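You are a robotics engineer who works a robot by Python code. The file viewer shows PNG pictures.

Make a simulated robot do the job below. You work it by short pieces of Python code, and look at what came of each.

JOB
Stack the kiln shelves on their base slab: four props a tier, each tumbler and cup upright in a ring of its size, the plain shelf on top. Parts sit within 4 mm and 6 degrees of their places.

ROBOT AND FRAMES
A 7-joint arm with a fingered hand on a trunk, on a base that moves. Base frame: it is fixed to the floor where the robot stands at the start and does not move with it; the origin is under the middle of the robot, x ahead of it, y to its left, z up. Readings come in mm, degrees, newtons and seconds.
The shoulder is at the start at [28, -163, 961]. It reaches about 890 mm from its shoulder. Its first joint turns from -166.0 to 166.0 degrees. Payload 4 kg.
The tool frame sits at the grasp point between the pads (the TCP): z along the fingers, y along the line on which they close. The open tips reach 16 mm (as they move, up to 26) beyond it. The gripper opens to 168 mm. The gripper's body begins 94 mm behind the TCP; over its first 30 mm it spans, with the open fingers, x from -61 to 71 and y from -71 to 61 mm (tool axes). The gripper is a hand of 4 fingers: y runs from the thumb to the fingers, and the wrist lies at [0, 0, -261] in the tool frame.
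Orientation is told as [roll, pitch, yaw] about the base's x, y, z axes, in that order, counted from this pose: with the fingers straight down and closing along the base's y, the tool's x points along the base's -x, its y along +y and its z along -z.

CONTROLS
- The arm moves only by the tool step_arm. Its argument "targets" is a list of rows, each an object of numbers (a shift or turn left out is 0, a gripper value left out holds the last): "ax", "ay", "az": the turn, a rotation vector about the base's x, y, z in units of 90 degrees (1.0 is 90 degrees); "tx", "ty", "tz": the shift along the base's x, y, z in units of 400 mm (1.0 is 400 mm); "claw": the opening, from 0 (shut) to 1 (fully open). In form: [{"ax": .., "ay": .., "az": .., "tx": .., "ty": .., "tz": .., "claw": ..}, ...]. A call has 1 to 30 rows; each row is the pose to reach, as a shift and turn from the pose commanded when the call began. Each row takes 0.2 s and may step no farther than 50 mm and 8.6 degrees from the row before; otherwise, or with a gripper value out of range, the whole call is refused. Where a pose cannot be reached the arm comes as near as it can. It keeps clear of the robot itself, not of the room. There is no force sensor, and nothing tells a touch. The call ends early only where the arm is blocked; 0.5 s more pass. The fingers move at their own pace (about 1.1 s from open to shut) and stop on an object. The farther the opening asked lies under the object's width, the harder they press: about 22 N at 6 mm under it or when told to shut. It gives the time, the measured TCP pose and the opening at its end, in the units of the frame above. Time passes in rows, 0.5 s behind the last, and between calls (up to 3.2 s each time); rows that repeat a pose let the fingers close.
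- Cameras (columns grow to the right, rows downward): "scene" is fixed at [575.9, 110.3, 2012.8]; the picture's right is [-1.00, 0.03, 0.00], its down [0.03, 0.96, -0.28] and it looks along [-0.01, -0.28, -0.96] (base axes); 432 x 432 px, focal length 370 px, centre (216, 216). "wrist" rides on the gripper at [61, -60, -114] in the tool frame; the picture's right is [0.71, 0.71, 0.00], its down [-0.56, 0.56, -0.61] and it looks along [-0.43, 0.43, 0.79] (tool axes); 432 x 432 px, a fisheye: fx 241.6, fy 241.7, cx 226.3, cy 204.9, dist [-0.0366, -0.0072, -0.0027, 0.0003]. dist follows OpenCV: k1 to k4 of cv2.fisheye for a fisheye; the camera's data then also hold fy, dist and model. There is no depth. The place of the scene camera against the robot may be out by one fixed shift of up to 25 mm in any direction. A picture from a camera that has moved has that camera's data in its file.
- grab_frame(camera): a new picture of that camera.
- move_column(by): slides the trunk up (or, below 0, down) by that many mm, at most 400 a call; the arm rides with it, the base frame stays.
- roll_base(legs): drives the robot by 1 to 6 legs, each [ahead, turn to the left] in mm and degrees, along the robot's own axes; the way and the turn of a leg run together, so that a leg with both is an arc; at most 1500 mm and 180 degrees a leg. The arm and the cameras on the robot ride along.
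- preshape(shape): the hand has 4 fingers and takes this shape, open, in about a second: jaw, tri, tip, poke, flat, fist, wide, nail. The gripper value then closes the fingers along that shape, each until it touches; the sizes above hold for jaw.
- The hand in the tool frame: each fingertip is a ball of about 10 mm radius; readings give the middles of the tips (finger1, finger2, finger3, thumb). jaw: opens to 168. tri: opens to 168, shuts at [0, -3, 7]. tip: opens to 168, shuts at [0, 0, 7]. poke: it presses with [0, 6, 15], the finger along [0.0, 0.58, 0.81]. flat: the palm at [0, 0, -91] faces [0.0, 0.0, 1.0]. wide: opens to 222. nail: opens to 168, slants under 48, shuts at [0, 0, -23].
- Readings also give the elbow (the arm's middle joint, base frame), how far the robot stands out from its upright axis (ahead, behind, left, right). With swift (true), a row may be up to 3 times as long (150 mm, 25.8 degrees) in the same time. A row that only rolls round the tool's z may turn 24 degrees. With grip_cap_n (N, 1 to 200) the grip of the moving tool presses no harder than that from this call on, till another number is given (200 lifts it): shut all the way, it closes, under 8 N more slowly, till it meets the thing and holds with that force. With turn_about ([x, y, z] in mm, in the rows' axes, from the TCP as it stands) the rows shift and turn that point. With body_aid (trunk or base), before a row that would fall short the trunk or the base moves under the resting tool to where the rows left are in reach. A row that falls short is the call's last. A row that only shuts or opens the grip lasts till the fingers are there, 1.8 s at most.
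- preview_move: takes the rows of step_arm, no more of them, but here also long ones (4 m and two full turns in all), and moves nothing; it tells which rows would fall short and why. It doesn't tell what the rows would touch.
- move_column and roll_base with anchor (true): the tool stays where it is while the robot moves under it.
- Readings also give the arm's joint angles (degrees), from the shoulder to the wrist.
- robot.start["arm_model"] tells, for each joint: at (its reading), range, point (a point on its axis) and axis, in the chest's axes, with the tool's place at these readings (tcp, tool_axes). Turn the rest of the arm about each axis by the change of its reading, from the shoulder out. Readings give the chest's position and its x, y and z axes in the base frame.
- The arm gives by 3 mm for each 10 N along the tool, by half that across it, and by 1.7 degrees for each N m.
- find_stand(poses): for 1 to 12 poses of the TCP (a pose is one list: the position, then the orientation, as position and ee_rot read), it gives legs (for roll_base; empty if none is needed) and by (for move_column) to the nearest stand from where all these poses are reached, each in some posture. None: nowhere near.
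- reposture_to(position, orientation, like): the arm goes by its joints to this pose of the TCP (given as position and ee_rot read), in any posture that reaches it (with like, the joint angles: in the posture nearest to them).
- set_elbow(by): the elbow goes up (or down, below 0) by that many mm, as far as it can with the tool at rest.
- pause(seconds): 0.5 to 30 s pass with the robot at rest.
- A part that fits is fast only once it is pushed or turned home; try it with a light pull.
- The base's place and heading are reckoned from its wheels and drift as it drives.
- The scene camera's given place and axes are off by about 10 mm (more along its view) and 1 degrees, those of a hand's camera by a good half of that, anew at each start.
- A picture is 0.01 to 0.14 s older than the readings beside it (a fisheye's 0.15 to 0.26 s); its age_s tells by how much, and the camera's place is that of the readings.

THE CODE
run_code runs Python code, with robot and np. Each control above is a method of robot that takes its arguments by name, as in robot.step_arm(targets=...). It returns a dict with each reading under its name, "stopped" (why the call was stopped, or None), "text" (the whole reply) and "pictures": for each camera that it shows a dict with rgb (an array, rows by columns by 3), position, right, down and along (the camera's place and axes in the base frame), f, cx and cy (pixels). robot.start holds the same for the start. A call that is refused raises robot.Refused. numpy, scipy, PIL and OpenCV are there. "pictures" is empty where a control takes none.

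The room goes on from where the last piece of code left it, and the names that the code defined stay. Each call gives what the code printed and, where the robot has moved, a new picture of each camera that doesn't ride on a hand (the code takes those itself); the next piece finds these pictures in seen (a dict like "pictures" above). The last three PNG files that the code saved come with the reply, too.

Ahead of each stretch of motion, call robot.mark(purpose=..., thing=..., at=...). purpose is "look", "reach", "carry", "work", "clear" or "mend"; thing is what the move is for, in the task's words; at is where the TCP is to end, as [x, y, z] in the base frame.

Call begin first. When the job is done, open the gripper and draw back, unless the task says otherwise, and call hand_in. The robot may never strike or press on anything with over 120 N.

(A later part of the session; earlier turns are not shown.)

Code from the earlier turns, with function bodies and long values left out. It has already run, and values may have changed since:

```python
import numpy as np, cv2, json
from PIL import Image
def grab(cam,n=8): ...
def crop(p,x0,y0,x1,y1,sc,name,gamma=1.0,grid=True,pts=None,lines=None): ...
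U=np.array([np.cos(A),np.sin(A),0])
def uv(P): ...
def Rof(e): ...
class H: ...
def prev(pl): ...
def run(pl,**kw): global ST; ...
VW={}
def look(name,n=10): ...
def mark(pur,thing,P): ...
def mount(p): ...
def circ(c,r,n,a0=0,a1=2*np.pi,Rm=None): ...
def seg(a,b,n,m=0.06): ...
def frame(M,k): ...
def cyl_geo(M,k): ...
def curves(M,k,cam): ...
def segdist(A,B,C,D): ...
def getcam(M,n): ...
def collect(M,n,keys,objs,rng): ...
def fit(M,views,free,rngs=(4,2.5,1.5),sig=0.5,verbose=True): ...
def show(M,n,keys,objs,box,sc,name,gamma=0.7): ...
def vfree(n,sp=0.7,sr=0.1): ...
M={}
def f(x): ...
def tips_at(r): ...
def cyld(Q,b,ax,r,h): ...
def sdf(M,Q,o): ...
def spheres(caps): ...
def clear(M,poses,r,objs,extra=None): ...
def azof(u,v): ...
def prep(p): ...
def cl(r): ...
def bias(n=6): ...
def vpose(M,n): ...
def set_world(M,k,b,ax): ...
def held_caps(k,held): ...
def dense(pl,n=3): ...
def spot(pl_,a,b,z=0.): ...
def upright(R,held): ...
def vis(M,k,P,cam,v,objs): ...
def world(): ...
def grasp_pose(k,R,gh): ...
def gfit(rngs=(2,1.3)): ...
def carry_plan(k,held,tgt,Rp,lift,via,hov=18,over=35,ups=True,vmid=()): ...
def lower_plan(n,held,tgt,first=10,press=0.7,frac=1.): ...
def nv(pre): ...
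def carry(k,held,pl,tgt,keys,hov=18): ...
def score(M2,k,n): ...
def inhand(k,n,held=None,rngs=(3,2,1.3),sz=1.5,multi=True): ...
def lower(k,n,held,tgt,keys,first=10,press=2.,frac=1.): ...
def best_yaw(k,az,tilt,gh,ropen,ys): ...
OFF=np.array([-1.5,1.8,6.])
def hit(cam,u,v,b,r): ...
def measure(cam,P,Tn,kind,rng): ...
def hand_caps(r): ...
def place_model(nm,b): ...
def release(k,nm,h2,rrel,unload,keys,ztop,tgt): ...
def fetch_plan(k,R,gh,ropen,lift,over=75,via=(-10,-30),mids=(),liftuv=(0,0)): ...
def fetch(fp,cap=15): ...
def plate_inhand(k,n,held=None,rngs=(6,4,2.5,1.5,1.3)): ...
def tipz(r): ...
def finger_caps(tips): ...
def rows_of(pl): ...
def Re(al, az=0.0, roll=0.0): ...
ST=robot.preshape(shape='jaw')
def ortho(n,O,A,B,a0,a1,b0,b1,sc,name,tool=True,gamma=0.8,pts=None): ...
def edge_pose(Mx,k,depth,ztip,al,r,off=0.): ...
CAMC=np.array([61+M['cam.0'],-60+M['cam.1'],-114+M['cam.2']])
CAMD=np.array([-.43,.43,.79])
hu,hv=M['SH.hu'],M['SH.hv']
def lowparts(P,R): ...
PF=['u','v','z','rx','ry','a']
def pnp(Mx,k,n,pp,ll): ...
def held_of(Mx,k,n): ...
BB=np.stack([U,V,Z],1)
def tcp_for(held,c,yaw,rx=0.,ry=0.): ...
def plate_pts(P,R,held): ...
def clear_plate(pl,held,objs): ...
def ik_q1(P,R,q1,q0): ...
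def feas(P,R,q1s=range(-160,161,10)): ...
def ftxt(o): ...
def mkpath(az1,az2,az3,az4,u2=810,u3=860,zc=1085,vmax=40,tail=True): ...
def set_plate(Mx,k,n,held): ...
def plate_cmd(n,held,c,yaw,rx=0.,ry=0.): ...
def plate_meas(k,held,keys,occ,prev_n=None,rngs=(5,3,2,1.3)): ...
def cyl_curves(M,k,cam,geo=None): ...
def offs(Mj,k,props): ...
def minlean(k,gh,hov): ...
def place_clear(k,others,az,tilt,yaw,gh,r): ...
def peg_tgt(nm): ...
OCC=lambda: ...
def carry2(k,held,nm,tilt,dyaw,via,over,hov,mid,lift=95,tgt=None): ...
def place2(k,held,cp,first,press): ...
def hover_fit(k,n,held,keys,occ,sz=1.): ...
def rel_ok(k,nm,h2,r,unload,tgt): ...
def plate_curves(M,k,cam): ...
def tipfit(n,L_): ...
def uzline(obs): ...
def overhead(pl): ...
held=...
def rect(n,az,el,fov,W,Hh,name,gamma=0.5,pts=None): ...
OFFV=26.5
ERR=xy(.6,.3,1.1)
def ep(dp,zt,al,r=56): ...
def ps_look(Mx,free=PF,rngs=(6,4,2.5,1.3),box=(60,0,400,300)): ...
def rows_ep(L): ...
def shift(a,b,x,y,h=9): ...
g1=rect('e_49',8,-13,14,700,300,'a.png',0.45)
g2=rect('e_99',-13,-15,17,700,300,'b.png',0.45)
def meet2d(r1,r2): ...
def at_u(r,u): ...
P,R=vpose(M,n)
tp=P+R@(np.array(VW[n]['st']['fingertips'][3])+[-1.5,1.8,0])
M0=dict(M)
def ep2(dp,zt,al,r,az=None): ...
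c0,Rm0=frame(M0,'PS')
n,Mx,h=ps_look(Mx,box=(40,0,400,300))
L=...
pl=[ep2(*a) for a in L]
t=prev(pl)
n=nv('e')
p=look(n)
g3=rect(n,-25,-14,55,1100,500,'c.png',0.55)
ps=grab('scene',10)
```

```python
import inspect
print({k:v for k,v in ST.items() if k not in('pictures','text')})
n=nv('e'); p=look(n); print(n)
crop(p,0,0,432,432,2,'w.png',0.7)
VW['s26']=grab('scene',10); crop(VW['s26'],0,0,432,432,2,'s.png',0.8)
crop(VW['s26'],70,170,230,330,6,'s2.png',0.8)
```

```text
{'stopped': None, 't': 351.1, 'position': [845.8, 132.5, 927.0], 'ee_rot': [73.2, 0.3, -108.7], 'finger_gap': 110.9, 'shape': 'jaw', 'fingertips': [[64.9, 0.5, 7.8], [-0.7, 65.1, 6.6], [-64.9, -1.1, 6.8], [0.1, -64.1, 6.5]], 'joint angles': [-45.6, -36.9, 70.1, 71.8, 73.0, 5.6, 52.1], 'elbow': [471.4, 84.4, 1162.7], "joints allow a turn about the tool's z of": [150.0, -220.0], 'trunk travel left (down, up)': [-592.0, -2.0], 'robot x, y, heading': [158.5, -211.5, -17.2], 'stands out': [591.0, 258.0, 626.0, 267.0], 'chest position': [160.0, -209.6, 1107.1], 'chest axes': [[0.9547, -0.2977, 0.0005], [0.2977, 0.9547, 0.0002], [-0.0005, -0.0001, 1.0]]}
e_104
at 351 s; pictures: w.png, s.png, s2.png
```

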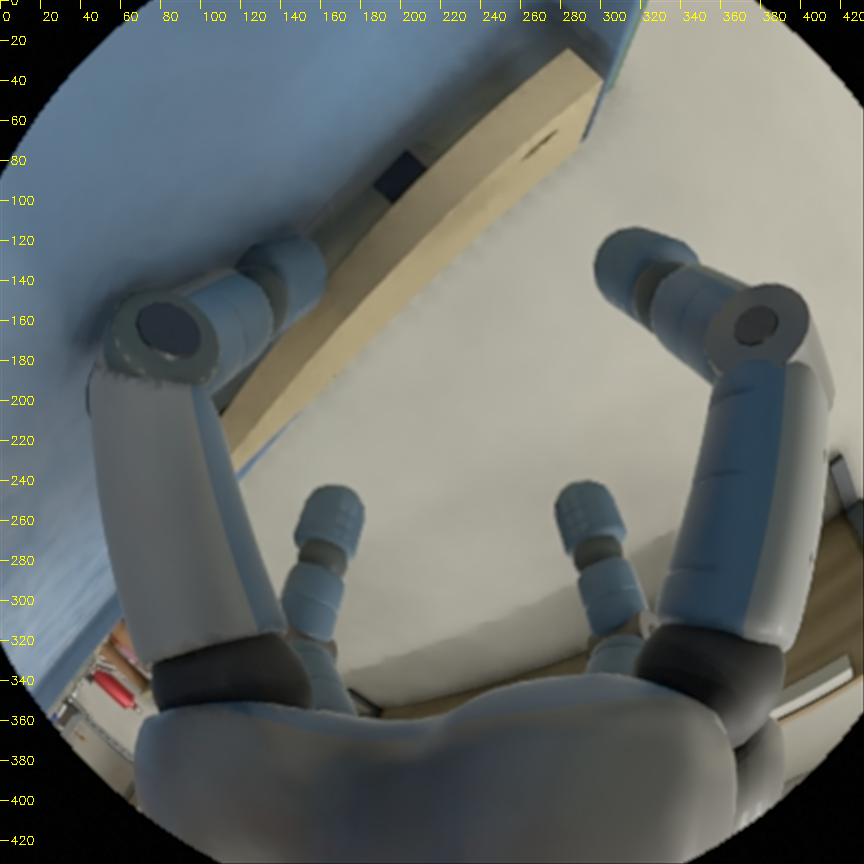

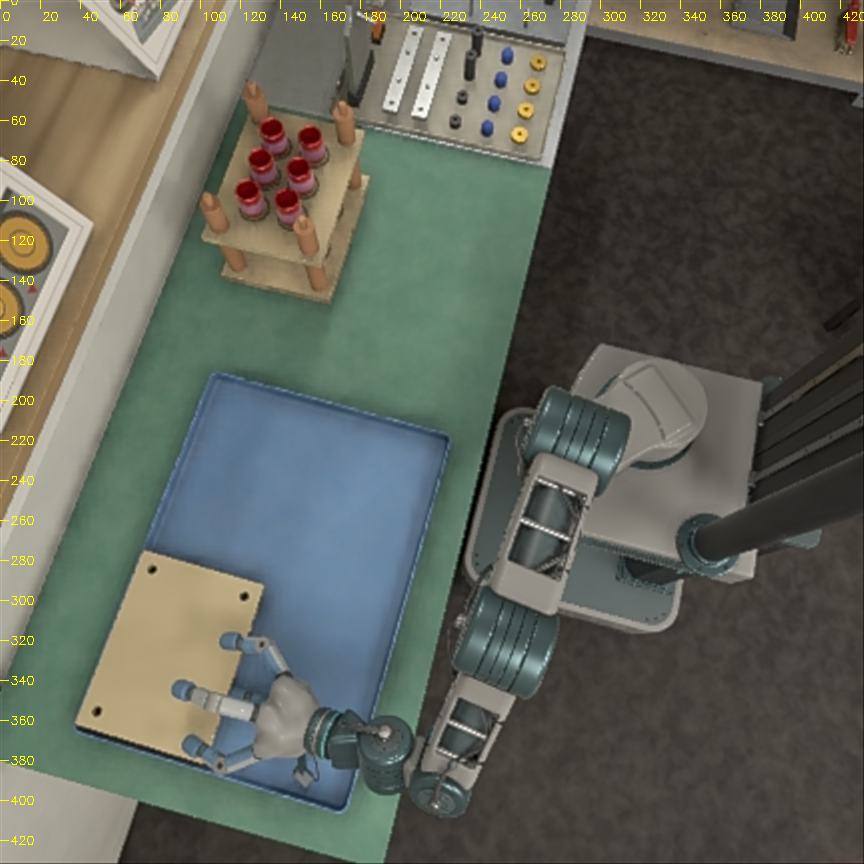

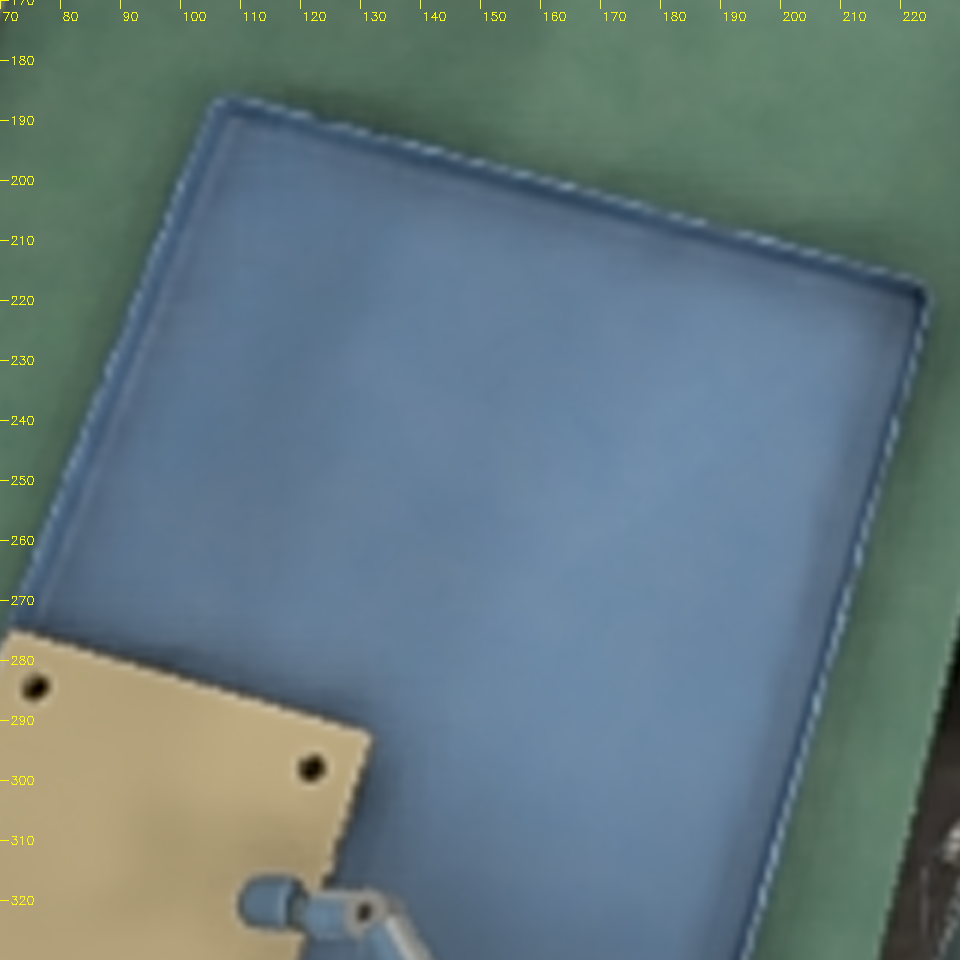

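```python
print({k:round(v,2) for k,v in M.items() if k.startswith('PS.') or k.startswith('SH.')}); print({k:round(v,2) for k,v in M0.items() if k.startswith('PS.')}); print(PF,ERR,OFF)
Mx=dict(M0); Mx['PS.u']=M0['PS.u']+7.5 if 'PS.u' in M0 else None
n,Mx,h=ps_look(Mx,box=(60,0,340,280))
print({k:round(v,2) for k,v in Mx.items() if k.startswith('PS.')})
crop(VW[n],90,80,210,200,8,'b.png',0.6)
```

```text
{'SH.hu': 95.5, 'SH.hv': 125.24, 'SH.ru': 31.05, 'SH.rv': 58.11, 'SH.rr': 22.3, 'SH.hr': 6.84, 'PS.u': 845.0, 'PS.v': 323.9, 'PS.z': 878.39, 'PS.a': -2.0, 'SH.rz': 1.61, 'SH.th': 11.8, 'SH.tz': 1.2, 'SH.tr': 22.3, 'SH.rho': 2.4, 'SH.ro': 24.2, 'SH.ri': 20.6, 'SH.rh': 4.3}
{'PS.u': 857.3, 'PS.v': 321.6, 'PS.z': 880.4, 'PS.a': -3.3, 'PS.rx': 0.0, 'PS.ry': 0.0}
['u', 'v', 'z', 'rx', 'ry', 'a'] [0.7 0.1 1.1] [-1.5  1.8  6. ]
e_105/PS:106,0.24
PS.u 868.18±1.4  PS.v 320.43±0.4  PS.z 882.63±0.2  PS.rx 0.23±0.1  PS.ry -0.45±0.1  PS.a -2.99±0.3
 tips in shelf frame [ -82.2   93.    45.2  -64.3   27.3  107.1  -83.8  -36.8   43.8 -102.7   28.3  -16.2]
 centre in tool [-29.6 -16.4  99.8] turn [-0.1, -17.23, 0.07]
{'PS.u': 868.18, 'PS.v': 320.43, 'PS.z': 882.63, 'PS.a': -2.99, 'PS.rx': 0.23, 'PS.ry': -0.45}
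at 351 s; pictures: a.png, b.png
```

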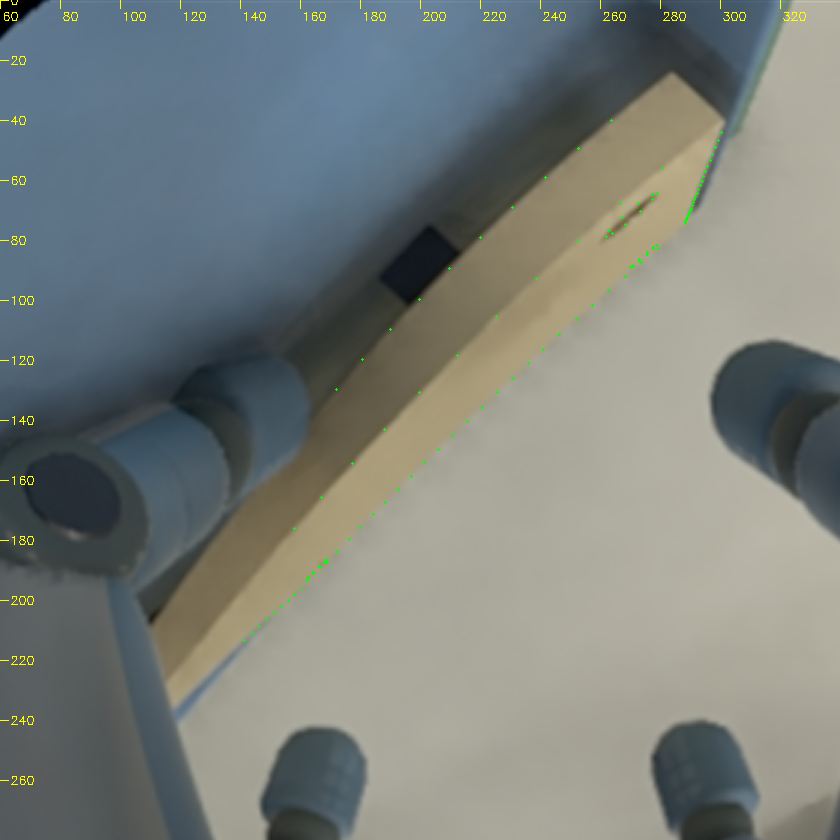

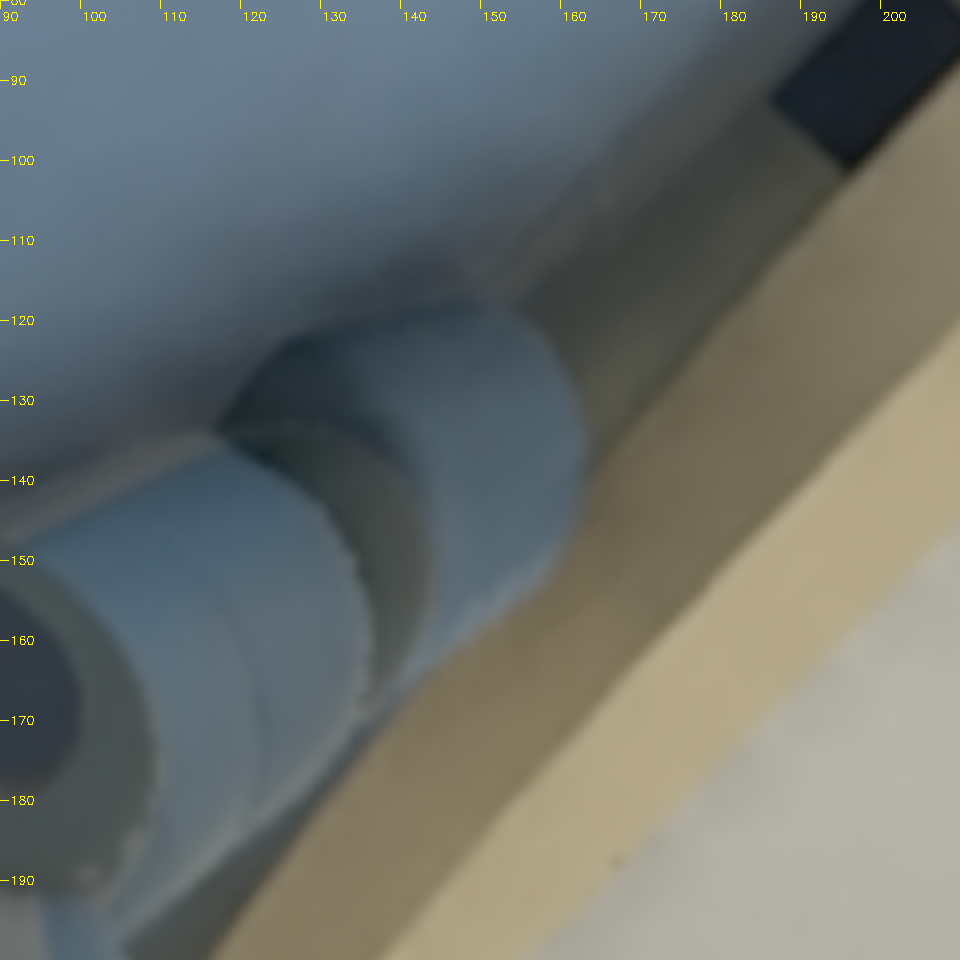

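```python
print([k for k in VW if k.startswith('s') and len(k)<5])
p0=robot.start['pictures']['scene']; crop(p0,20,170,240,420,4,'a.png',0.8)
crop(VW['s19'],20,170,240,420,4,'b.png',0.8)
print([k for k in VW if k.startswith('e_')])
```

```text
['s0', 's4', 's5', 's6', 's7', 's8', 's9', 's10', 's11', 's12', 's13', 's14', 's15', 's16', 's17', 's18', 's19', 's20', 's21', 's22', 's23', 's24', 's25', 's26']
['e_47', 'e_48', 'e_49', 'e_50', 'e_51', 'e_52', 'e_53', 'e_54', 'e_55', 'e_97', 'e_98', 'e_99', 'e_100', 'e_101', 'e_102', 'e_103', 'e_104', 'e_105']
at 351 s; pictures: a.png, b.png
```

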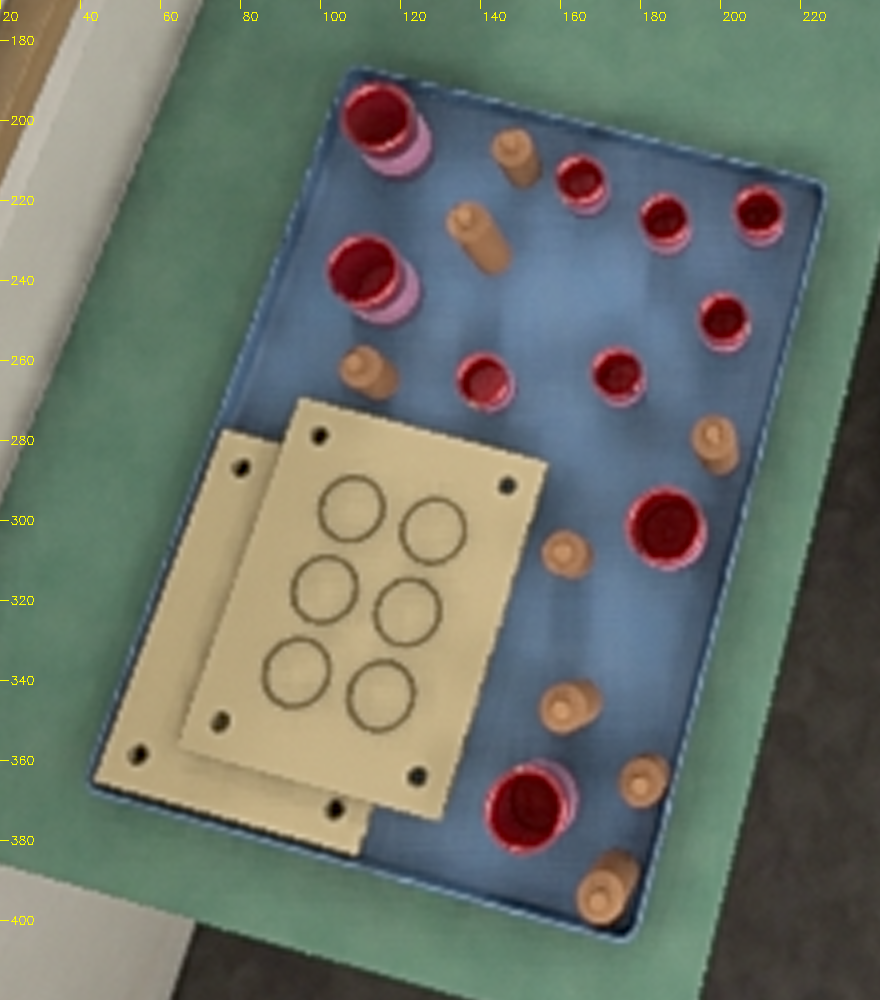

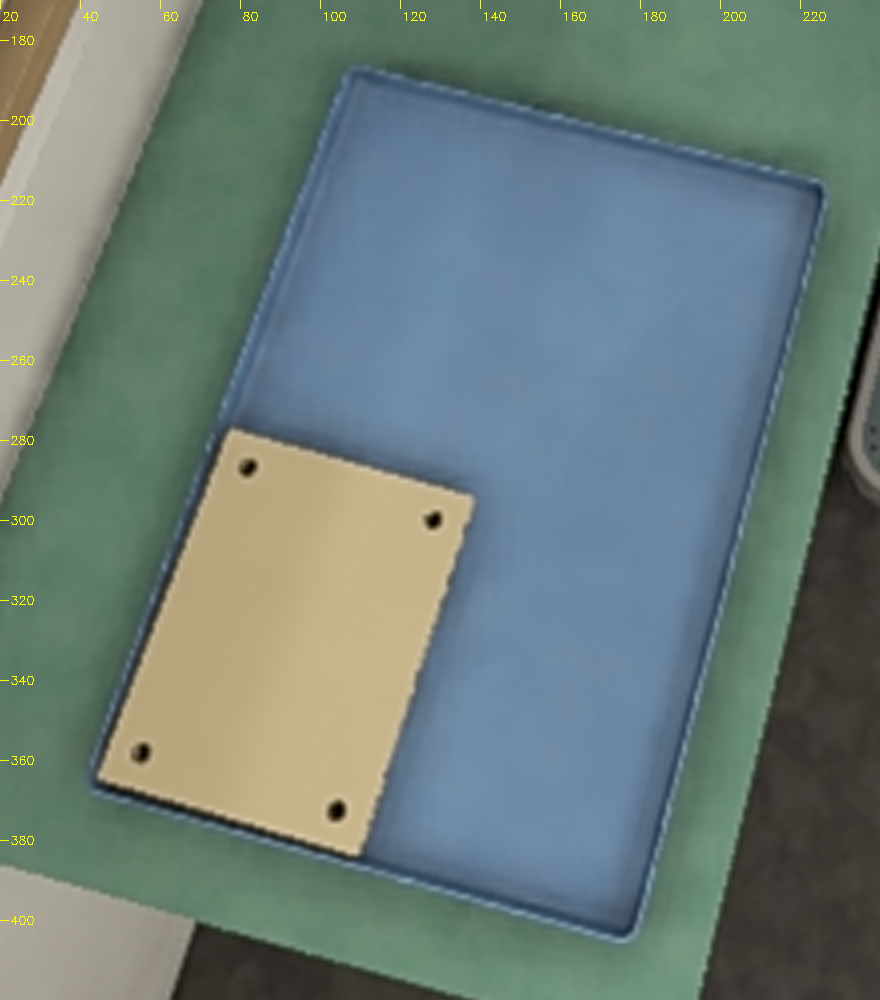

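```python
for i,(P,R,e,er,q) in enumerate(H.log):
    z=R[:,2]
    if z[2]>-0.93 and R[2,1]>0.3:
        print(i,uv(P),'al',round(np.degrees(np.arcsin(-z[2])),1),'e',uv(e),'er',np.round(BB.T@er,2).tolist())
for n in ['e_97','e_98','e_99','e_100','e_101','e_102','e_103']:
    st=VW[n]['st']; print(n,st['t'],uv(st['position']),st['fingertips'][3],uv(VW[n]['cmd'][0]))
ims=[crop(VW[n],90,30,330,270,2,None,0.6) for n in ['e_97','e_98','e_99','e_100','e_101','e_102']]
Image.fromarray(np.vstack([np.hstack(ims[:3]),np.hstack(ims[3:])])).save('a.png')
```

```text
68 [669.4 296.9 915.1] al 33.0 e [0.3 0.2 1.3] er [0.1, -0.1, -0.1]
69 [723.3 294.4 909.6] al 25.5 e [0.7 0.2 1. ] er [0.2, 0.09, 0.2]
70 [723.3 294.4 909.6] al 25.5 e [ 1.1 -0.5  1.3] er [0.1, -0.1, 0.2]
71 [727.3 294.4 947.6] al 9.0 e [ 1.7 -0.2 -0.3] er [0.21, 0.7, 0.3]
72 [ 837.8 -398.6 1061.5] al -6.1 e [-0.3  1.1 -0.2] er [0.33, -0.11, 0.15]
73 [ 833.8 -399.  1026.1] al -8.5 e [1.6 0.3 1.2] er [-0.04, 0.2, -0.27]
74 [ 833.1 -398.4 1012.4] al -8.4 e [ 2.1 -0.5  0.6] er [0.1, 0.17, 0.43]
75 [ 832.7 -398.8  997.6] al -8.4 e [1.8 0.8 3.6] er [-0.1, -0.03, 0.33]
76 [ 833.5 -398.5 1001.6] al -8.4 e [ 0.3 -0.6 -0.1] er [-0.1, 0.07, 0.13]
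128 [774.  354.4 908.7] al 55.0 e [0.7 0.3 1.2] er [0.2, 0.09, -0.3]
129 [790.7 350.8 899.8] al 55.0 e [-2.9  0.5  2.3] er [0.23, 0.69, 0.15]
130 [767.5 351.6 915.4] al 24.0 e [-1.9  1.4  0.6] er [0.31, 0.39, -0.05]
131 [815.3 349.8 908.9] al 60.0 e [-2.9  1.2 -0.1] er [-0.08, 0.6, 0.05]
132 [775.5 351.3 915. ] al 24.0 e [-1.   1.  -0.3] er [0.33, 0.69, 0.15]
133 [819.4 351.5 909.6] al 64.0 e [-2.   1.   0.4] er [0.11, 0.19, -0.1]
134 [781.4 353.7 924.5] al 16.0 e [-2.4  1.4  2.5] er [0.34, 0.78, 0.2]
e_97 333.5 [774.8 354.7 909.9] [0.3, -56.7, 5.9] [774.  354.4 908.7]
e_98 335.0 [787.8 351.3 902.1] [0.1, -57.5, 6.9] [790.7 350.8 899.8]
e_99 337.6 [765.7 353.  916. ] [0.4, -54.4, 6.8] [767.5 351.6 915.4]
e_100 340.8 [812.4 351.  908.8] [-0.6, -71.1, 7.5] [815.3 349.8 908.9]
e_101 343.9 [774.5 352.4 914.7] [0.1, -52.7, 6.0] [775.5 351.3 915. ]
e_102 347.4 [817.3 352.5 910. ] [0.1, -66.6, 5.9] [819.4 351.5 909.6]
e_103 351.1 [779.  355.1 927. ] [0.1, -64.1, 6.5] [781.4 353.7 924.5]
at 351 s; pictures: a.png
```

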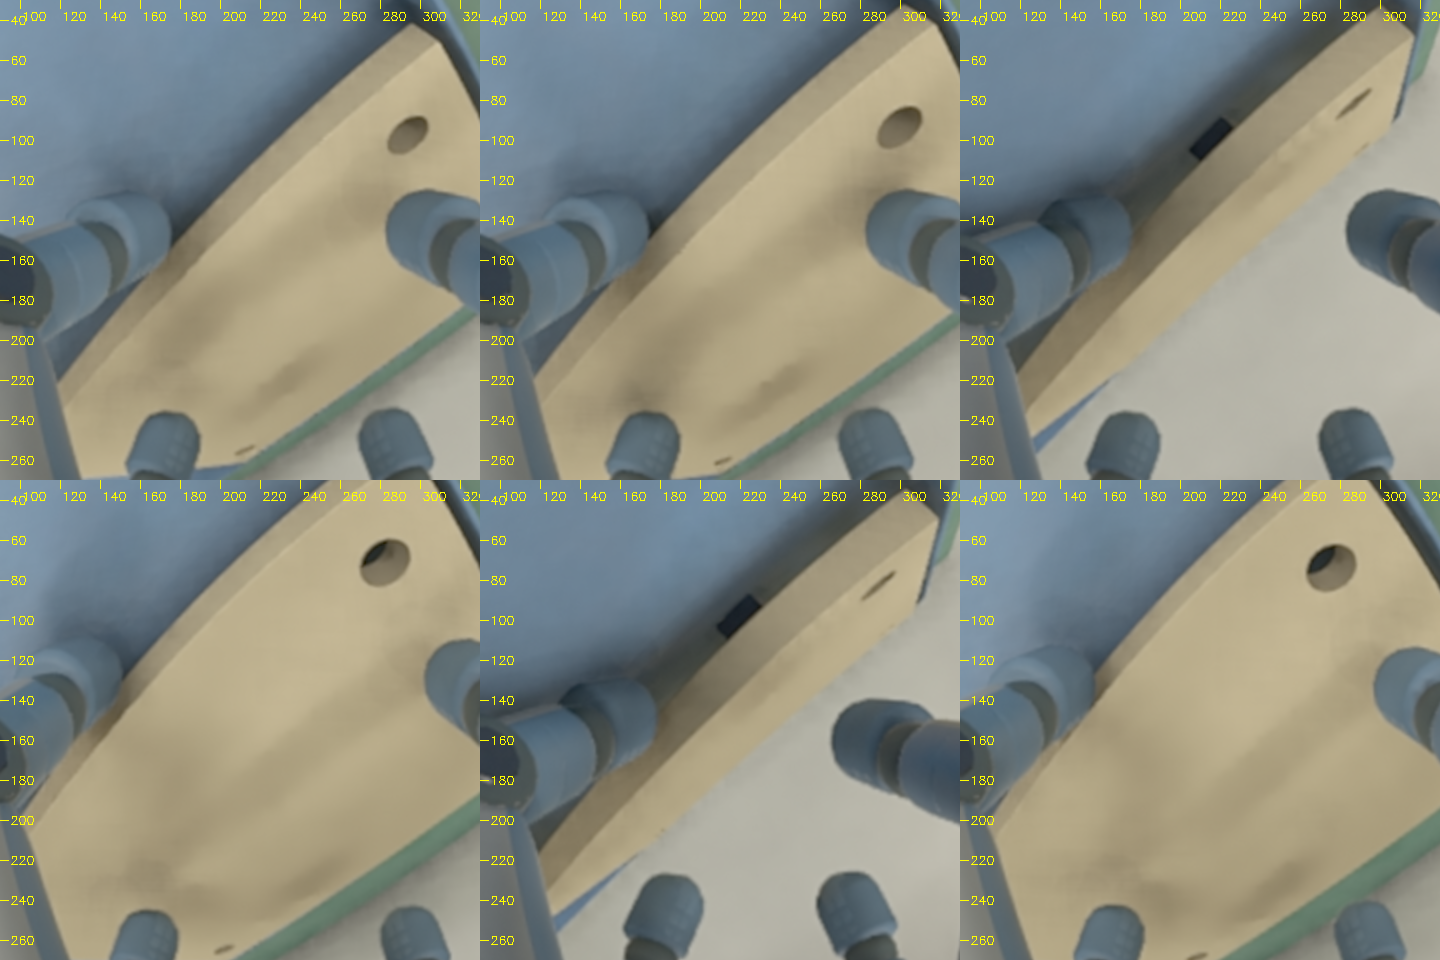

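```python
pl=[]
for zt,al in [(860.6,16),(862.8,15),(865.2,13),(868,10.5),(871,7.5),(874,4.5),(876,2.5),(877,2)]:
    dp=7.0+10*(np.cos(np.radians(33))-np.cos(np.radians(33+16-al)))
    pl.append(ep2(dp,zt,al,66))
print(prev(pl),[lowparts(p[0],p[1]) for p in pl])
mark('reach','plain shelf',pl[-1][0]); run(pl)
n,Mx,h=ps_look(Mx,box=(60,0,340,280)); crop(VW[n],90,80,210,200,8,'b.png',0.6)
```

```text
every row is in reach [18.9, 18.6, 16.0, 12.5, 8.0, 3.4, 0.3, 0.1]
t 353.0 uv [765.7 355.  942. ] err [-0.7  0.4 -1.7] [0.51, 0.25, 0.2] gap 111.9 q [-62.9, -17.0, 78.4, 70.8, 83.4, -6.2, 59.2] trunk -2.0  {"joints allow a turn about the tool's z of": [110.0, -230.0]}
e_106/PS:68,0.08
PS.u 867.94±8.0  PS.v 320.44±3.0  PS.z 885.91±0.3  PS.rx 0.17±0.2  PS.ry -1.05±0.1  PS.a -2.99±1.0
 tips in shelf frame [-94.6  92.6  60.6 -92.   26.8 124.9 -95.9 -37.2  58.6 -99.8  28.4  -4.5]
 centre in tool [-29.2 -52.1 106.1] turn [-0.21, -3.48, 0.12]
at 353 s; pictures: scene, a.png, b.png
```

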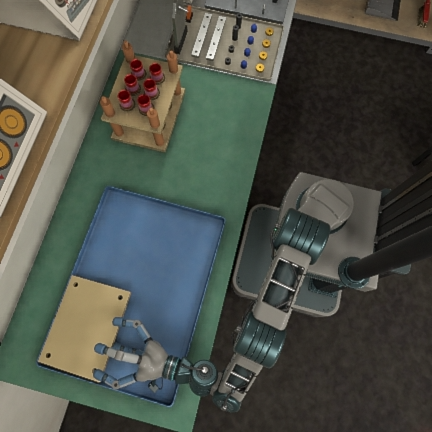

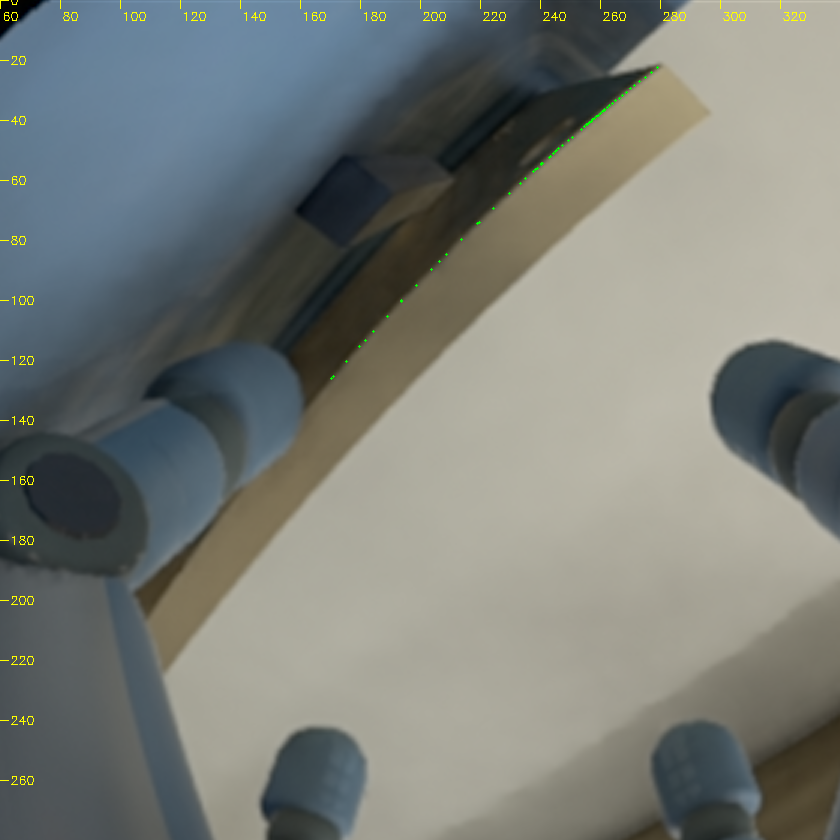

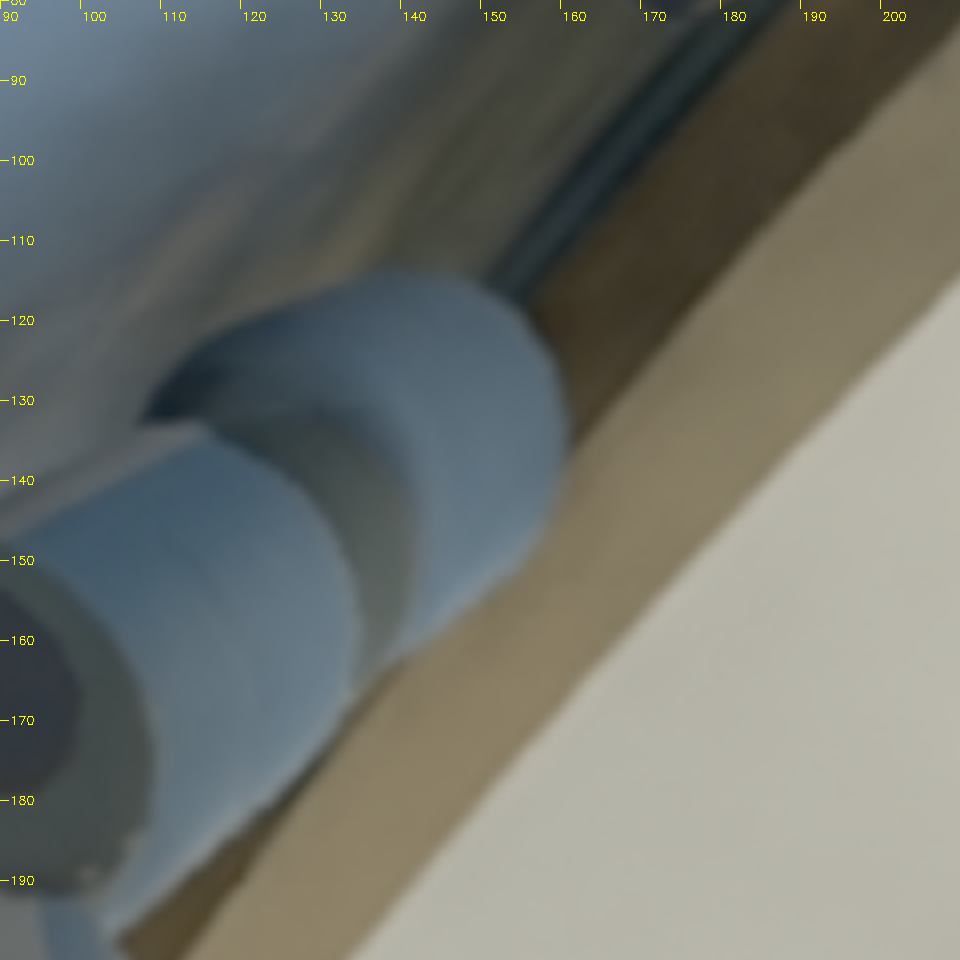

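```python
Mx.update({'PS.u':868.,'PS.z':887.,'PS.ry':5.,'PS.rx':0.})
n,Mx,h=ps_look(Mx,box=(60,0,340,280))
print(shift('s19','s26',109,190)); VW['s27']=grab('scene',10); print(shift('s19','s27',109,190), shift('s19','s27',222,218), shift('s19','s27',174,402,6))
print(ST['fingertips'],CAMC,CAMD)
P,R=vpose(M,n); print(uv(P), uv(P+R@np.array([OFF[0],OFF[1]-66-3.4,7.5])))
```

```text
e_107/PS:135,0.21
PS.u 868.67±1.4  PS.v 318.35±0.3  PS.z 886.05±0.2  PS.rx 0.07±0.2  PS.ry 6.03±0.1  PS.a -3.30±0.3
 tips in shelf frame [-102.7   94.    48.4 -107.7   28.1  112.4 -103.1  -35.8   46.1  -99.4   29.9  -17. ]
 centre in tool [-31.3 -51.9 106.9] turn [-0.3, 3.6, -0.23]
[4.7, -1.0]
[5.6, -0.9] [4.8, 6.5] [17.4, 6.5]
[[64.9, 0.5, 7.8], [-0.7, 65.1, 6.6], [-64.9, -1.1, 6.8], [0.4, -64.6, 6.7]] [  63.4  -64.7 -111.6] [-0.4  0.4  0.8]
[765.9 354.9 942.7] [770.5 353.6 874.8]
at 353 s; pictures: a.png
```

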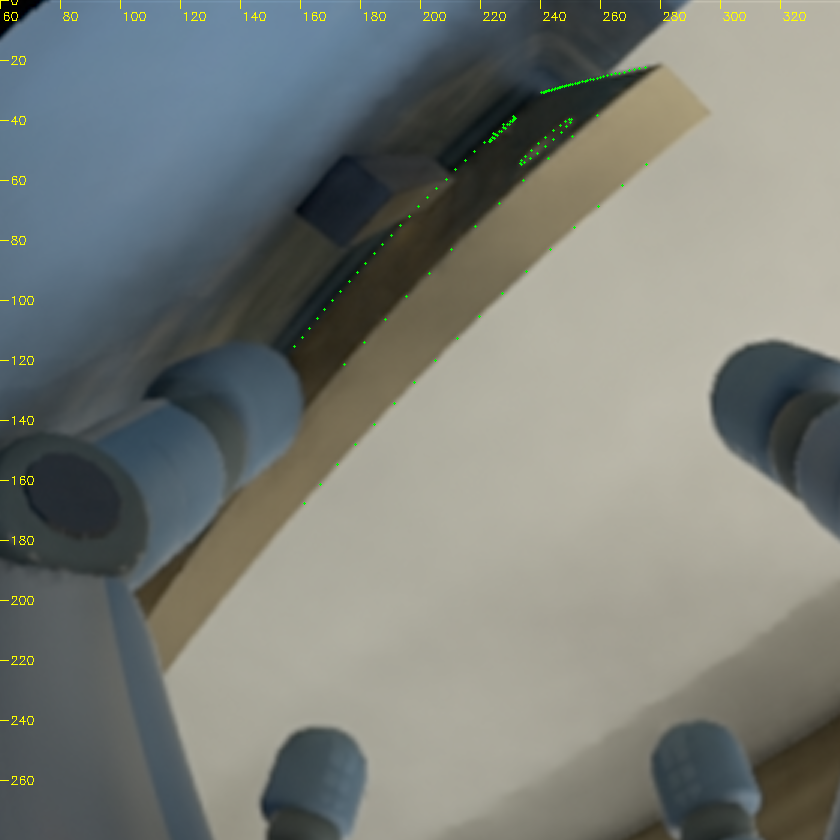

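```python
def lowparts2(P,R,ur=569.):
    Q=np.array([CAMC-10*CAMD,CAMC-22*CAMD,CAMC-32*CAMD,[0,-61,-100],[0,-61,-125],[0,-55,-160],[0,0,-180],[0,0,-200],[0,0,-230],[0,0,-261]]); rr=np.array([15,15,15,10,10,10.,50,50,52,55])
    W=np.array([uv(R@q+P) for q in Q]); d=np.minimum(W[:,2]-855,np.hypot(np.maximum(abs(W[:,0]-ur)-3,0),np.maximum(W[:,2]-875,0)))-rr
    return round(float(d[:6].min()),1),round(float(d[6:].min()),1)
pl=[]
for th,al in [(7,1.8),(9,0),(11.2,-2.5),(13.3,-5),(15,-7)]:
    L=150+np.interp(th,[6,15],[.7,1.7]); ph=np.radians(48+2-al); t=np.radians(th)
    du=-L*np.cos(t)+149.9-10*np.cos(ph)+6.7; dz=L*np.sin(t)-15.8-10*np.sin(ph)+7.4
    pl.append(ep2(8.57+du,877+dz,al,66)); print(round(8.57+du,1),round(877+dz,1))
d0,z0=8.57+du,877+dz
for dd,dz_ in [(3,0),(6.5,-.5),(9,-1)]: pl.append(ep2(d0+dd,z0+dz_,-7,66))
print(prev(pl),[lowparts2(p[0],p[1]) for p in pl])
```

```text
8.8 879.5
9.6 884.6
10.7 890.0
12.0 895.3
13.2 899.5
every row is in reach [(2.1, 27.5), (2.6, 26.1), (1.8, 22.5), (0.8, 18.5), (-0.0, 15.3), (-0.0, 15.2), (-0.5, 14.7), (-1.0, 13.3)]
at 353 s; pictures: scene
```

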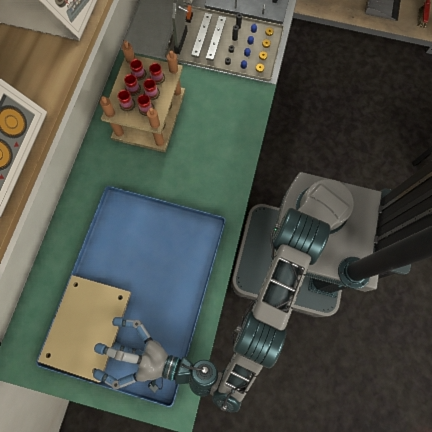

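```python
pl=[]
for th,al in [(7,2),(9,1),(11.2,-1),(13.5,-3.2),(15.5,-5.2)]:
    L=150+np.interp(th,[6,15],[.7,1.7]); ph=np.radians(48+2-al); t=np.radians(th)
    du=-L*np.cos(t)+149.9-10*np.cos(ph)+6.7; dz=L*np.sin(t)-15.8-10*np.sin(ph)+7.4
    pl.append(ep2(8.57+du,877+dz,al,66))
d0,z0=8.57+du,877+dz
for dd,dz_ in [(3,0),(6.5,-.3),(9,-.6)]: pl.append(ep2(d0+dd,z0+dz_,-5.2,66))
print(d0+9,z0-.6,prev(pl),[lowparts2(p[0],p[1]) for p in pl])
mark('reach','plain shelf',pl[-1][0]); run(pl)
Mx.update({'PS.u':868.,'PS.z':895.,'PS.ry':15.5,'PS.rx':0.})
n,Mx,h=ps_look(Mx,box=(60,0,340,280),rngs=(10,6,4,2.5,1.3)); crop(VW[n],90,80,210,200,8,'b.png',0.6)
```

```text
22.280124571407587 900.3285695597345 every row is in reach [(2.6, 28.2), (5.2, 29.8), (5.7, 28.1), (6.0, 25.8), (5.9, 23.4), (5.9, 23.3), (5.6, 22.8), (5.3, 21.7)]
t 355.0 uv [770.6 354.3 965.4] err [-1.   0.  -0.5] [0.13, 0.38, 0.3] gap 110.6 q [-92.1, 24.2, 84.5, 57.6, 80.8, -19.3, 51.4] trunk -2.0  {"joints allow a turn about the tool's z of": [150.0, -220.0]}
e_108/PS:155,0.12
PS.u 872.51±0.8  PS.v 318.11±0.1  PS.z 896.46±0.1  PS.rx 0.11±0.1  PS.ry 16.07±0.1  PS.a -2.51±0.1
 tips in shelf frame [-111.7   94.8   42.5 -136.3   29.4  102.4 -113.   -35.    40.6  -90.1   29.3  -19.7]
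 centre in tool [-30.6 -77.4  97.7] turn [0.14, 20.88, 0.47]
at 355 s; pictures: scene, a.png, b.png
```

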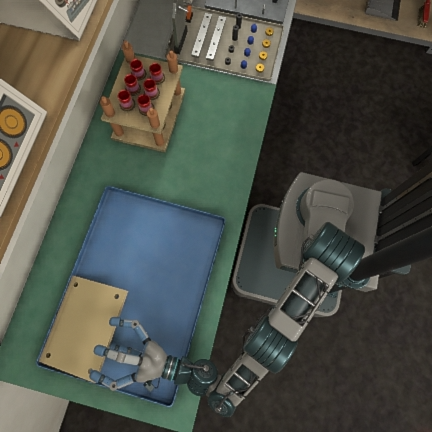

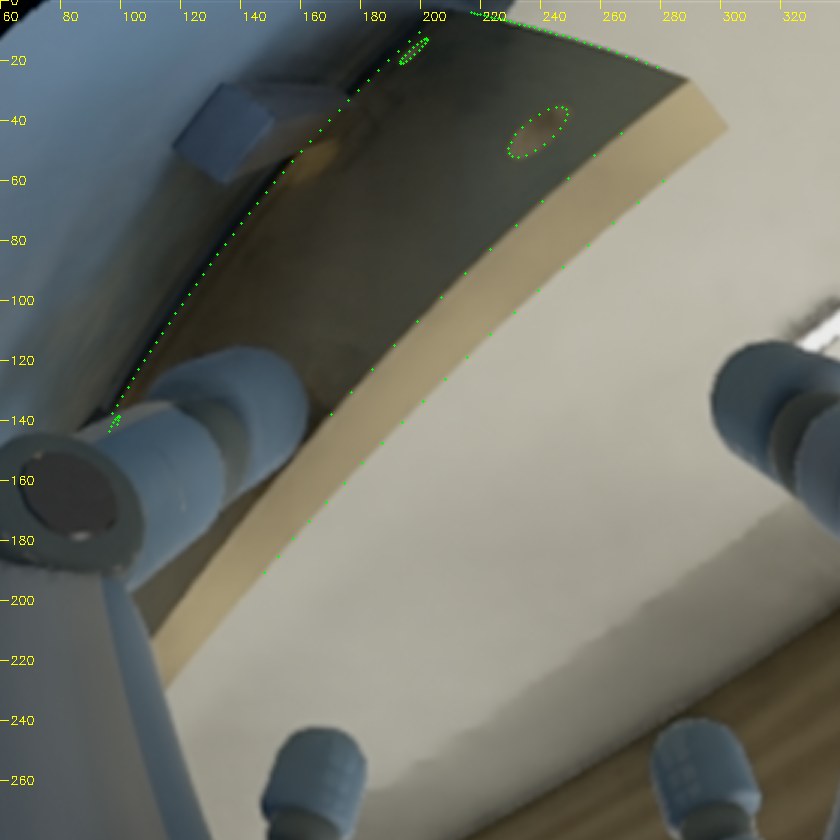

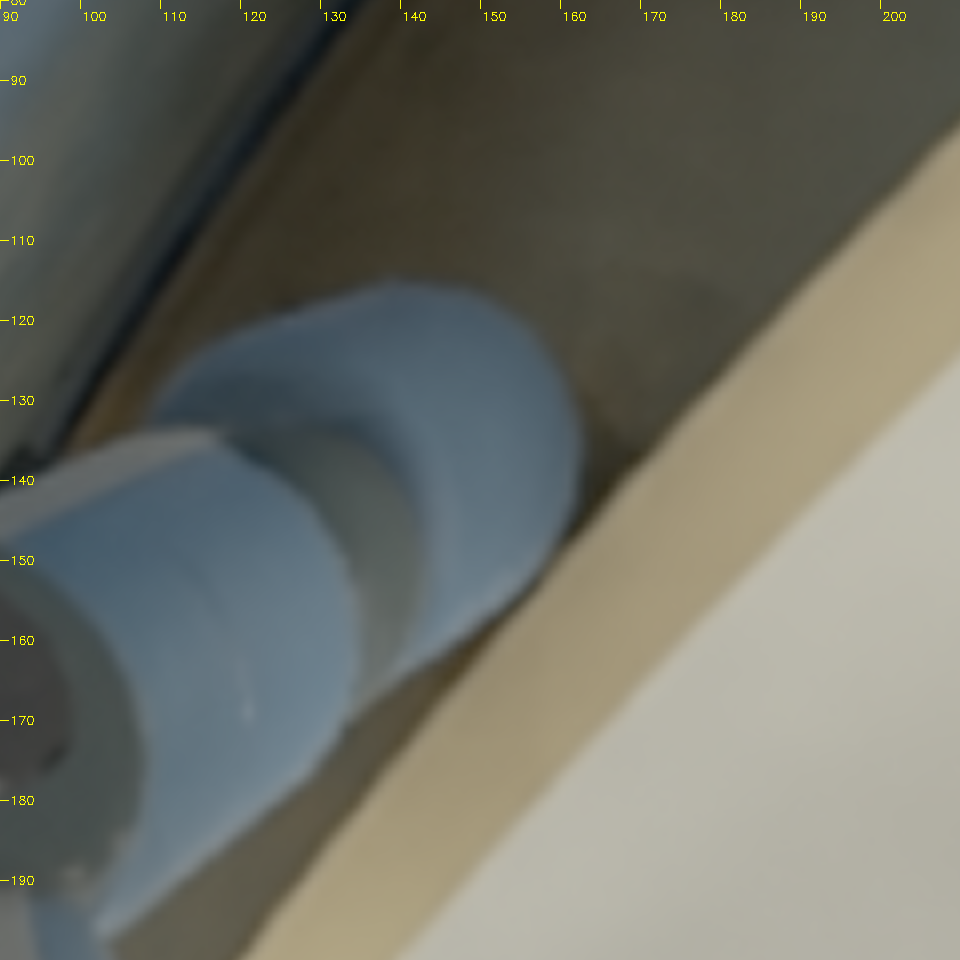

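```python
for n_ in ['e_47','e_48','e_49','e_50','e_51','e_52','e_53','e_54','e_55']:
    st=VW[n_]['st']; R_=Rof(st['ee_rot']); print(n_,st['t'],uv(st['position']),'al',round(np.degrees(np.arcsin(-R_[2,2])),1),st['finger_gap'],st['fingertips'])
ims=[crop(VW[n_],60,30,400,370,1.4,None,0.6) for n_ in ['e_47','e_48','e_49','e_50','e_51','e_52']]
Image.fromarray(np.vstack([np.hstack(ims[:3]),np.hstack(ims[3:])])).save('a.png')
print(held[0],np.round(held[1],3).tolist())
```

```text
e_47 181.3 [669.8 297.2 916.4] al 32.9 79.9 [[49.0, 0.4, 6.8], [-0.3, 49.0, 7.1], [-49.1, 0.4, 5.8], [-0.2, -49.6, 5.7]]
e_48 183.4 [723.9 294.6 910.6] al 25.6 66.1 [[42.0, 0.0, 6.7], [-0.2, 42.4, 6.5], [-43.0, -0.2, 6.8], [-0.8, -41.4, 5.9]]
e_49 187.6 [724.3 293.9 910.9] al 25.4 25.3 [[6.5, -0.2, 6.5], [0.6, 11.0, 8.3], [-7.3, 0.1, 6.4], [-0.2, -32.2, 3.8]]
e_50 189.9 [728.9 294.3 947.3] al 9.7 22.9 [[5.7, 0.1, 8.5], [0.2, 11.6, 8.9], [-7.3, 0.1, 6.4], [0.6, -33.4, 4.7]]
e_51 196.0 [ 837.4 -397.4 1061.3] al -6.2 24.4 [[5.7, 0.1, 8.5], [0.2, 11.6, 8.9], [-7.3, 0.1, 6.4], [-0.1, -33.9, 4.9]]
e_52 197.7 [ 835.4 -398.7 1027.3] al -8.3 24.5 [[5.7, 0.1, 8.5], [0.2, 11.6, 8.9], [-7.3, 0.1, 6.4], [-0.1, -33.9, 4.9]]
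e_53 199.3 [ 835.2 -398.9 1013. ] al -8.2 24.5 [[5.7, 0.1, 8.5], [0.2, 11.6, 8.9], [-7.3, 0.1, 6.4], [-0.1, -33.9, 4.9]]
e_54 200.6 [ 834.6 -398.  1001.2] al -8.4 24.4 [[5.7, 0.1, 8.5], [0.2, 11.6, 8.9], [-7.3, 0.1, 6.4], [-0.1, -33.9, 4.9]]
e_55 202.1 [ 833.8 -399.1 1001.5] al -8.3 59.3 [[40.4, -0.1, 5.4], [-0.1, 38.6, 6.9], [-39.6, 0.4, 6.4], [-0.1, -40.4, 7.6]]
[-0.3 -4.7 50.8] [-0.015, 0.131, -0.991]
at 355 s; pictures: a.png
```

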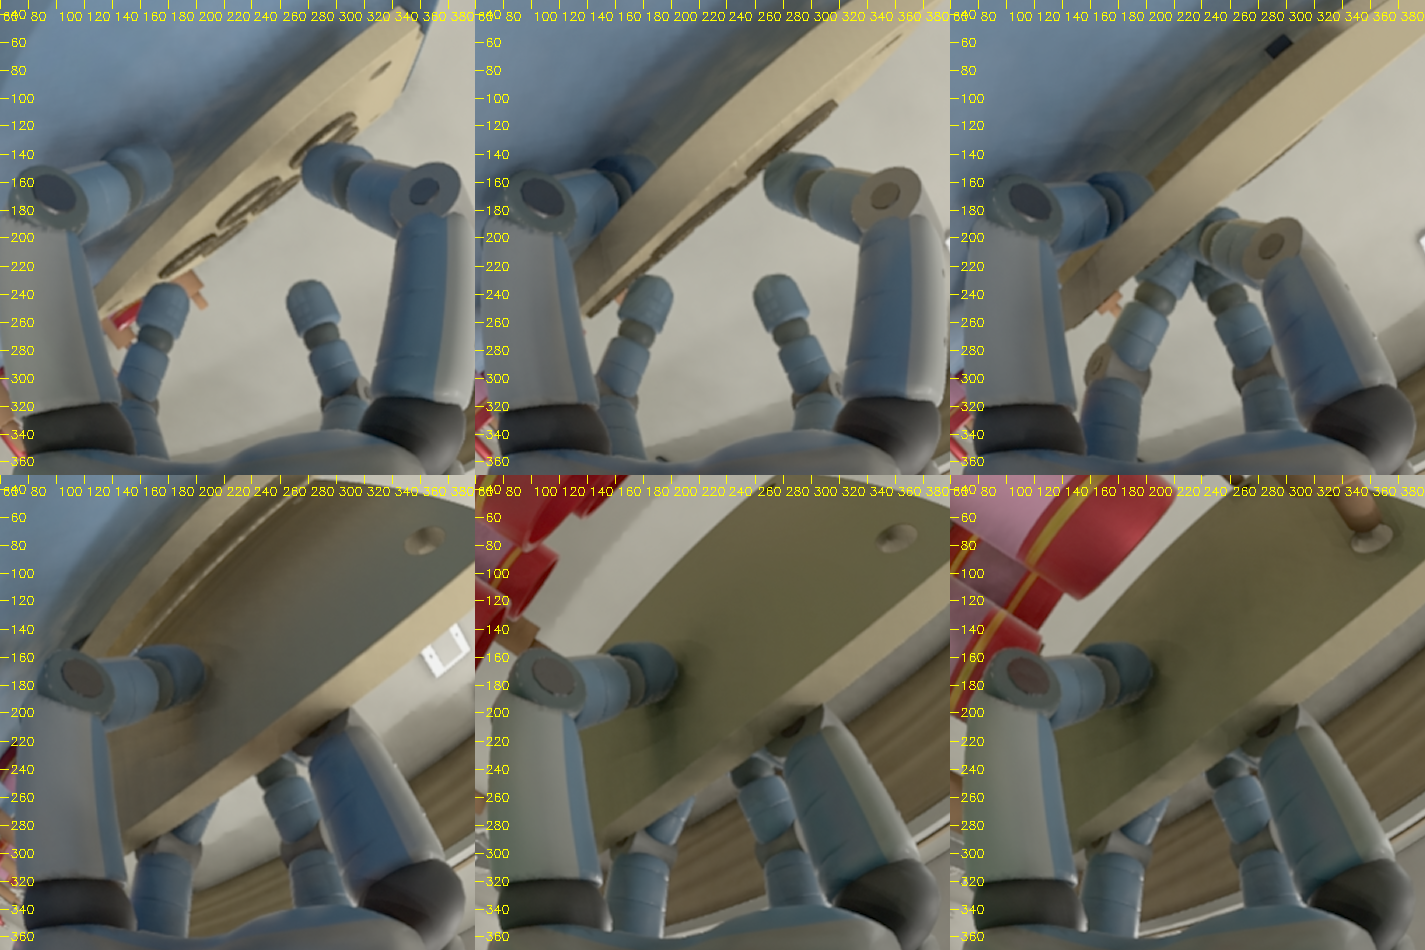

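```python
MT=dict(Mx); cT,RT=frame(MT,'PS'); Pv,Rv=vpose(M,n); dP=H.P-Pv
def ep3(dp,al,r,zz=-20.,off=29.0):
    R=Re(al,-2.6); T=cT+RT@[-hu+dp,off,zz]
    return T-R@np.array([OFF[0],OFF[1]-r,6.8])+dP,R,cl(r)
print(uv(dP),uv(ep3(5.4,-5.2,65,-19.7,29.3)[0]),uv(H.P))
pl=[ep3(*a) for a in [(7,-2,62),(9.5,2,56),(12.5,7,50),(17,12,45),(24,17,43),(32,21,43),(39,23,43),(43.5,24,43),(45,24,43)]]
print(prev(pl),[lowparts2(p[0],p[1]) for p in pl]); print([uv(p[0]) for p in pl])
print([round(float(uv(p[0]+p[1]@[OFF[0],OFF[1]-69.4,7])[2]),1) for p in pl])
```

```text
[1.2 0.2 0.4] [770.7 353.7 965.3] [771.6 354.3 965.9]
every row is in reach [(8.9, 29.6), (12.3, 38.0), (18.2, 50.5), (24.8, 63.5), (33.9, 79.8), (42.0, 94.8), (45.2, 99.3), (46.5, 100.7), (46.1, 100.3)]
[array([775.7, 353.2, 962.1]), array([782.1, 352.9, 955.9]), array([789. , 352.6, 949.4]), array([796.5, 352.3, 943.1]), array([806.5, 351.8, 938.9]), array([817. , 351.4, 936.2]), array([825.1, 351. , 933.9]), array([830.2, 350.8, 932.5]), array([831.6, 350.7, 932.1])]
[894.8, 888.1, 881.4, 875.5, 872.2, 870.6, 869.0, 867.9, 867.5]
at 355 s; pictures: scene
```

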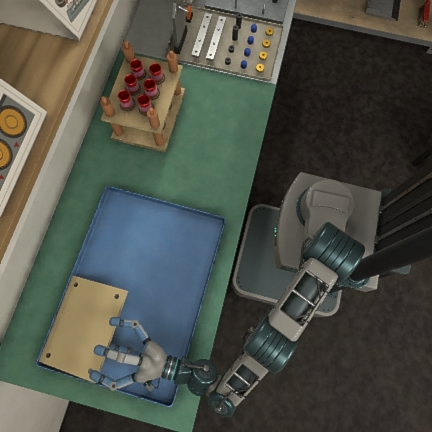

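```python
mark('reach','plain shelf',pl[-1][0]); run(pl); print(ST['fingertips'])
lag=-ST['fingertips'][3][1]-43
if lag>8: Mx.update({'PS.u':870.,'PS.z':890.,'PS.ry':10})
n,Mx,h=ps_look(Mx,box=(60,0,400,340),rngs=(10,6,4,2.5,1.3))
```

```text
t 357.2 uv [830.5 351.1 931.9] err [-1.1  0.3 -0.2] [0.25, 0.13, -0.1] gap 71.3 q [-84.3, 25.3, 64.3, 69.0, 52.1, -0.9, 36.8] trunk -2.0  {"joints allow a turn about the tool's z of": [150.0, -210.0]}
[[42.4, -1.1, 7.0], [-0.1, 41.6, 6.4], [-43.8, 0.3, 6.4], [-1.1, -52.3, 9.5]]
e_109/PS:91,0.26
PS.u 871.25±7.7  PS.v 317.95±3.0  PS.z 892.18±1.1  PS.rx 0.16±0.2  PS.ry 8.48±0.1  PS.a -2.51±1.0
 tips in shelf frame [-39.9  72.1  31.7 -29.   29.5  72.9 -40.3 -14.1  33.1 -51.5  28.7 -18.3]
 centre in tool [-31.1 -18.8  54.2] turn [-0.13, -15.74, 0.17]
at 358 s; pictures: scene, a.png
```

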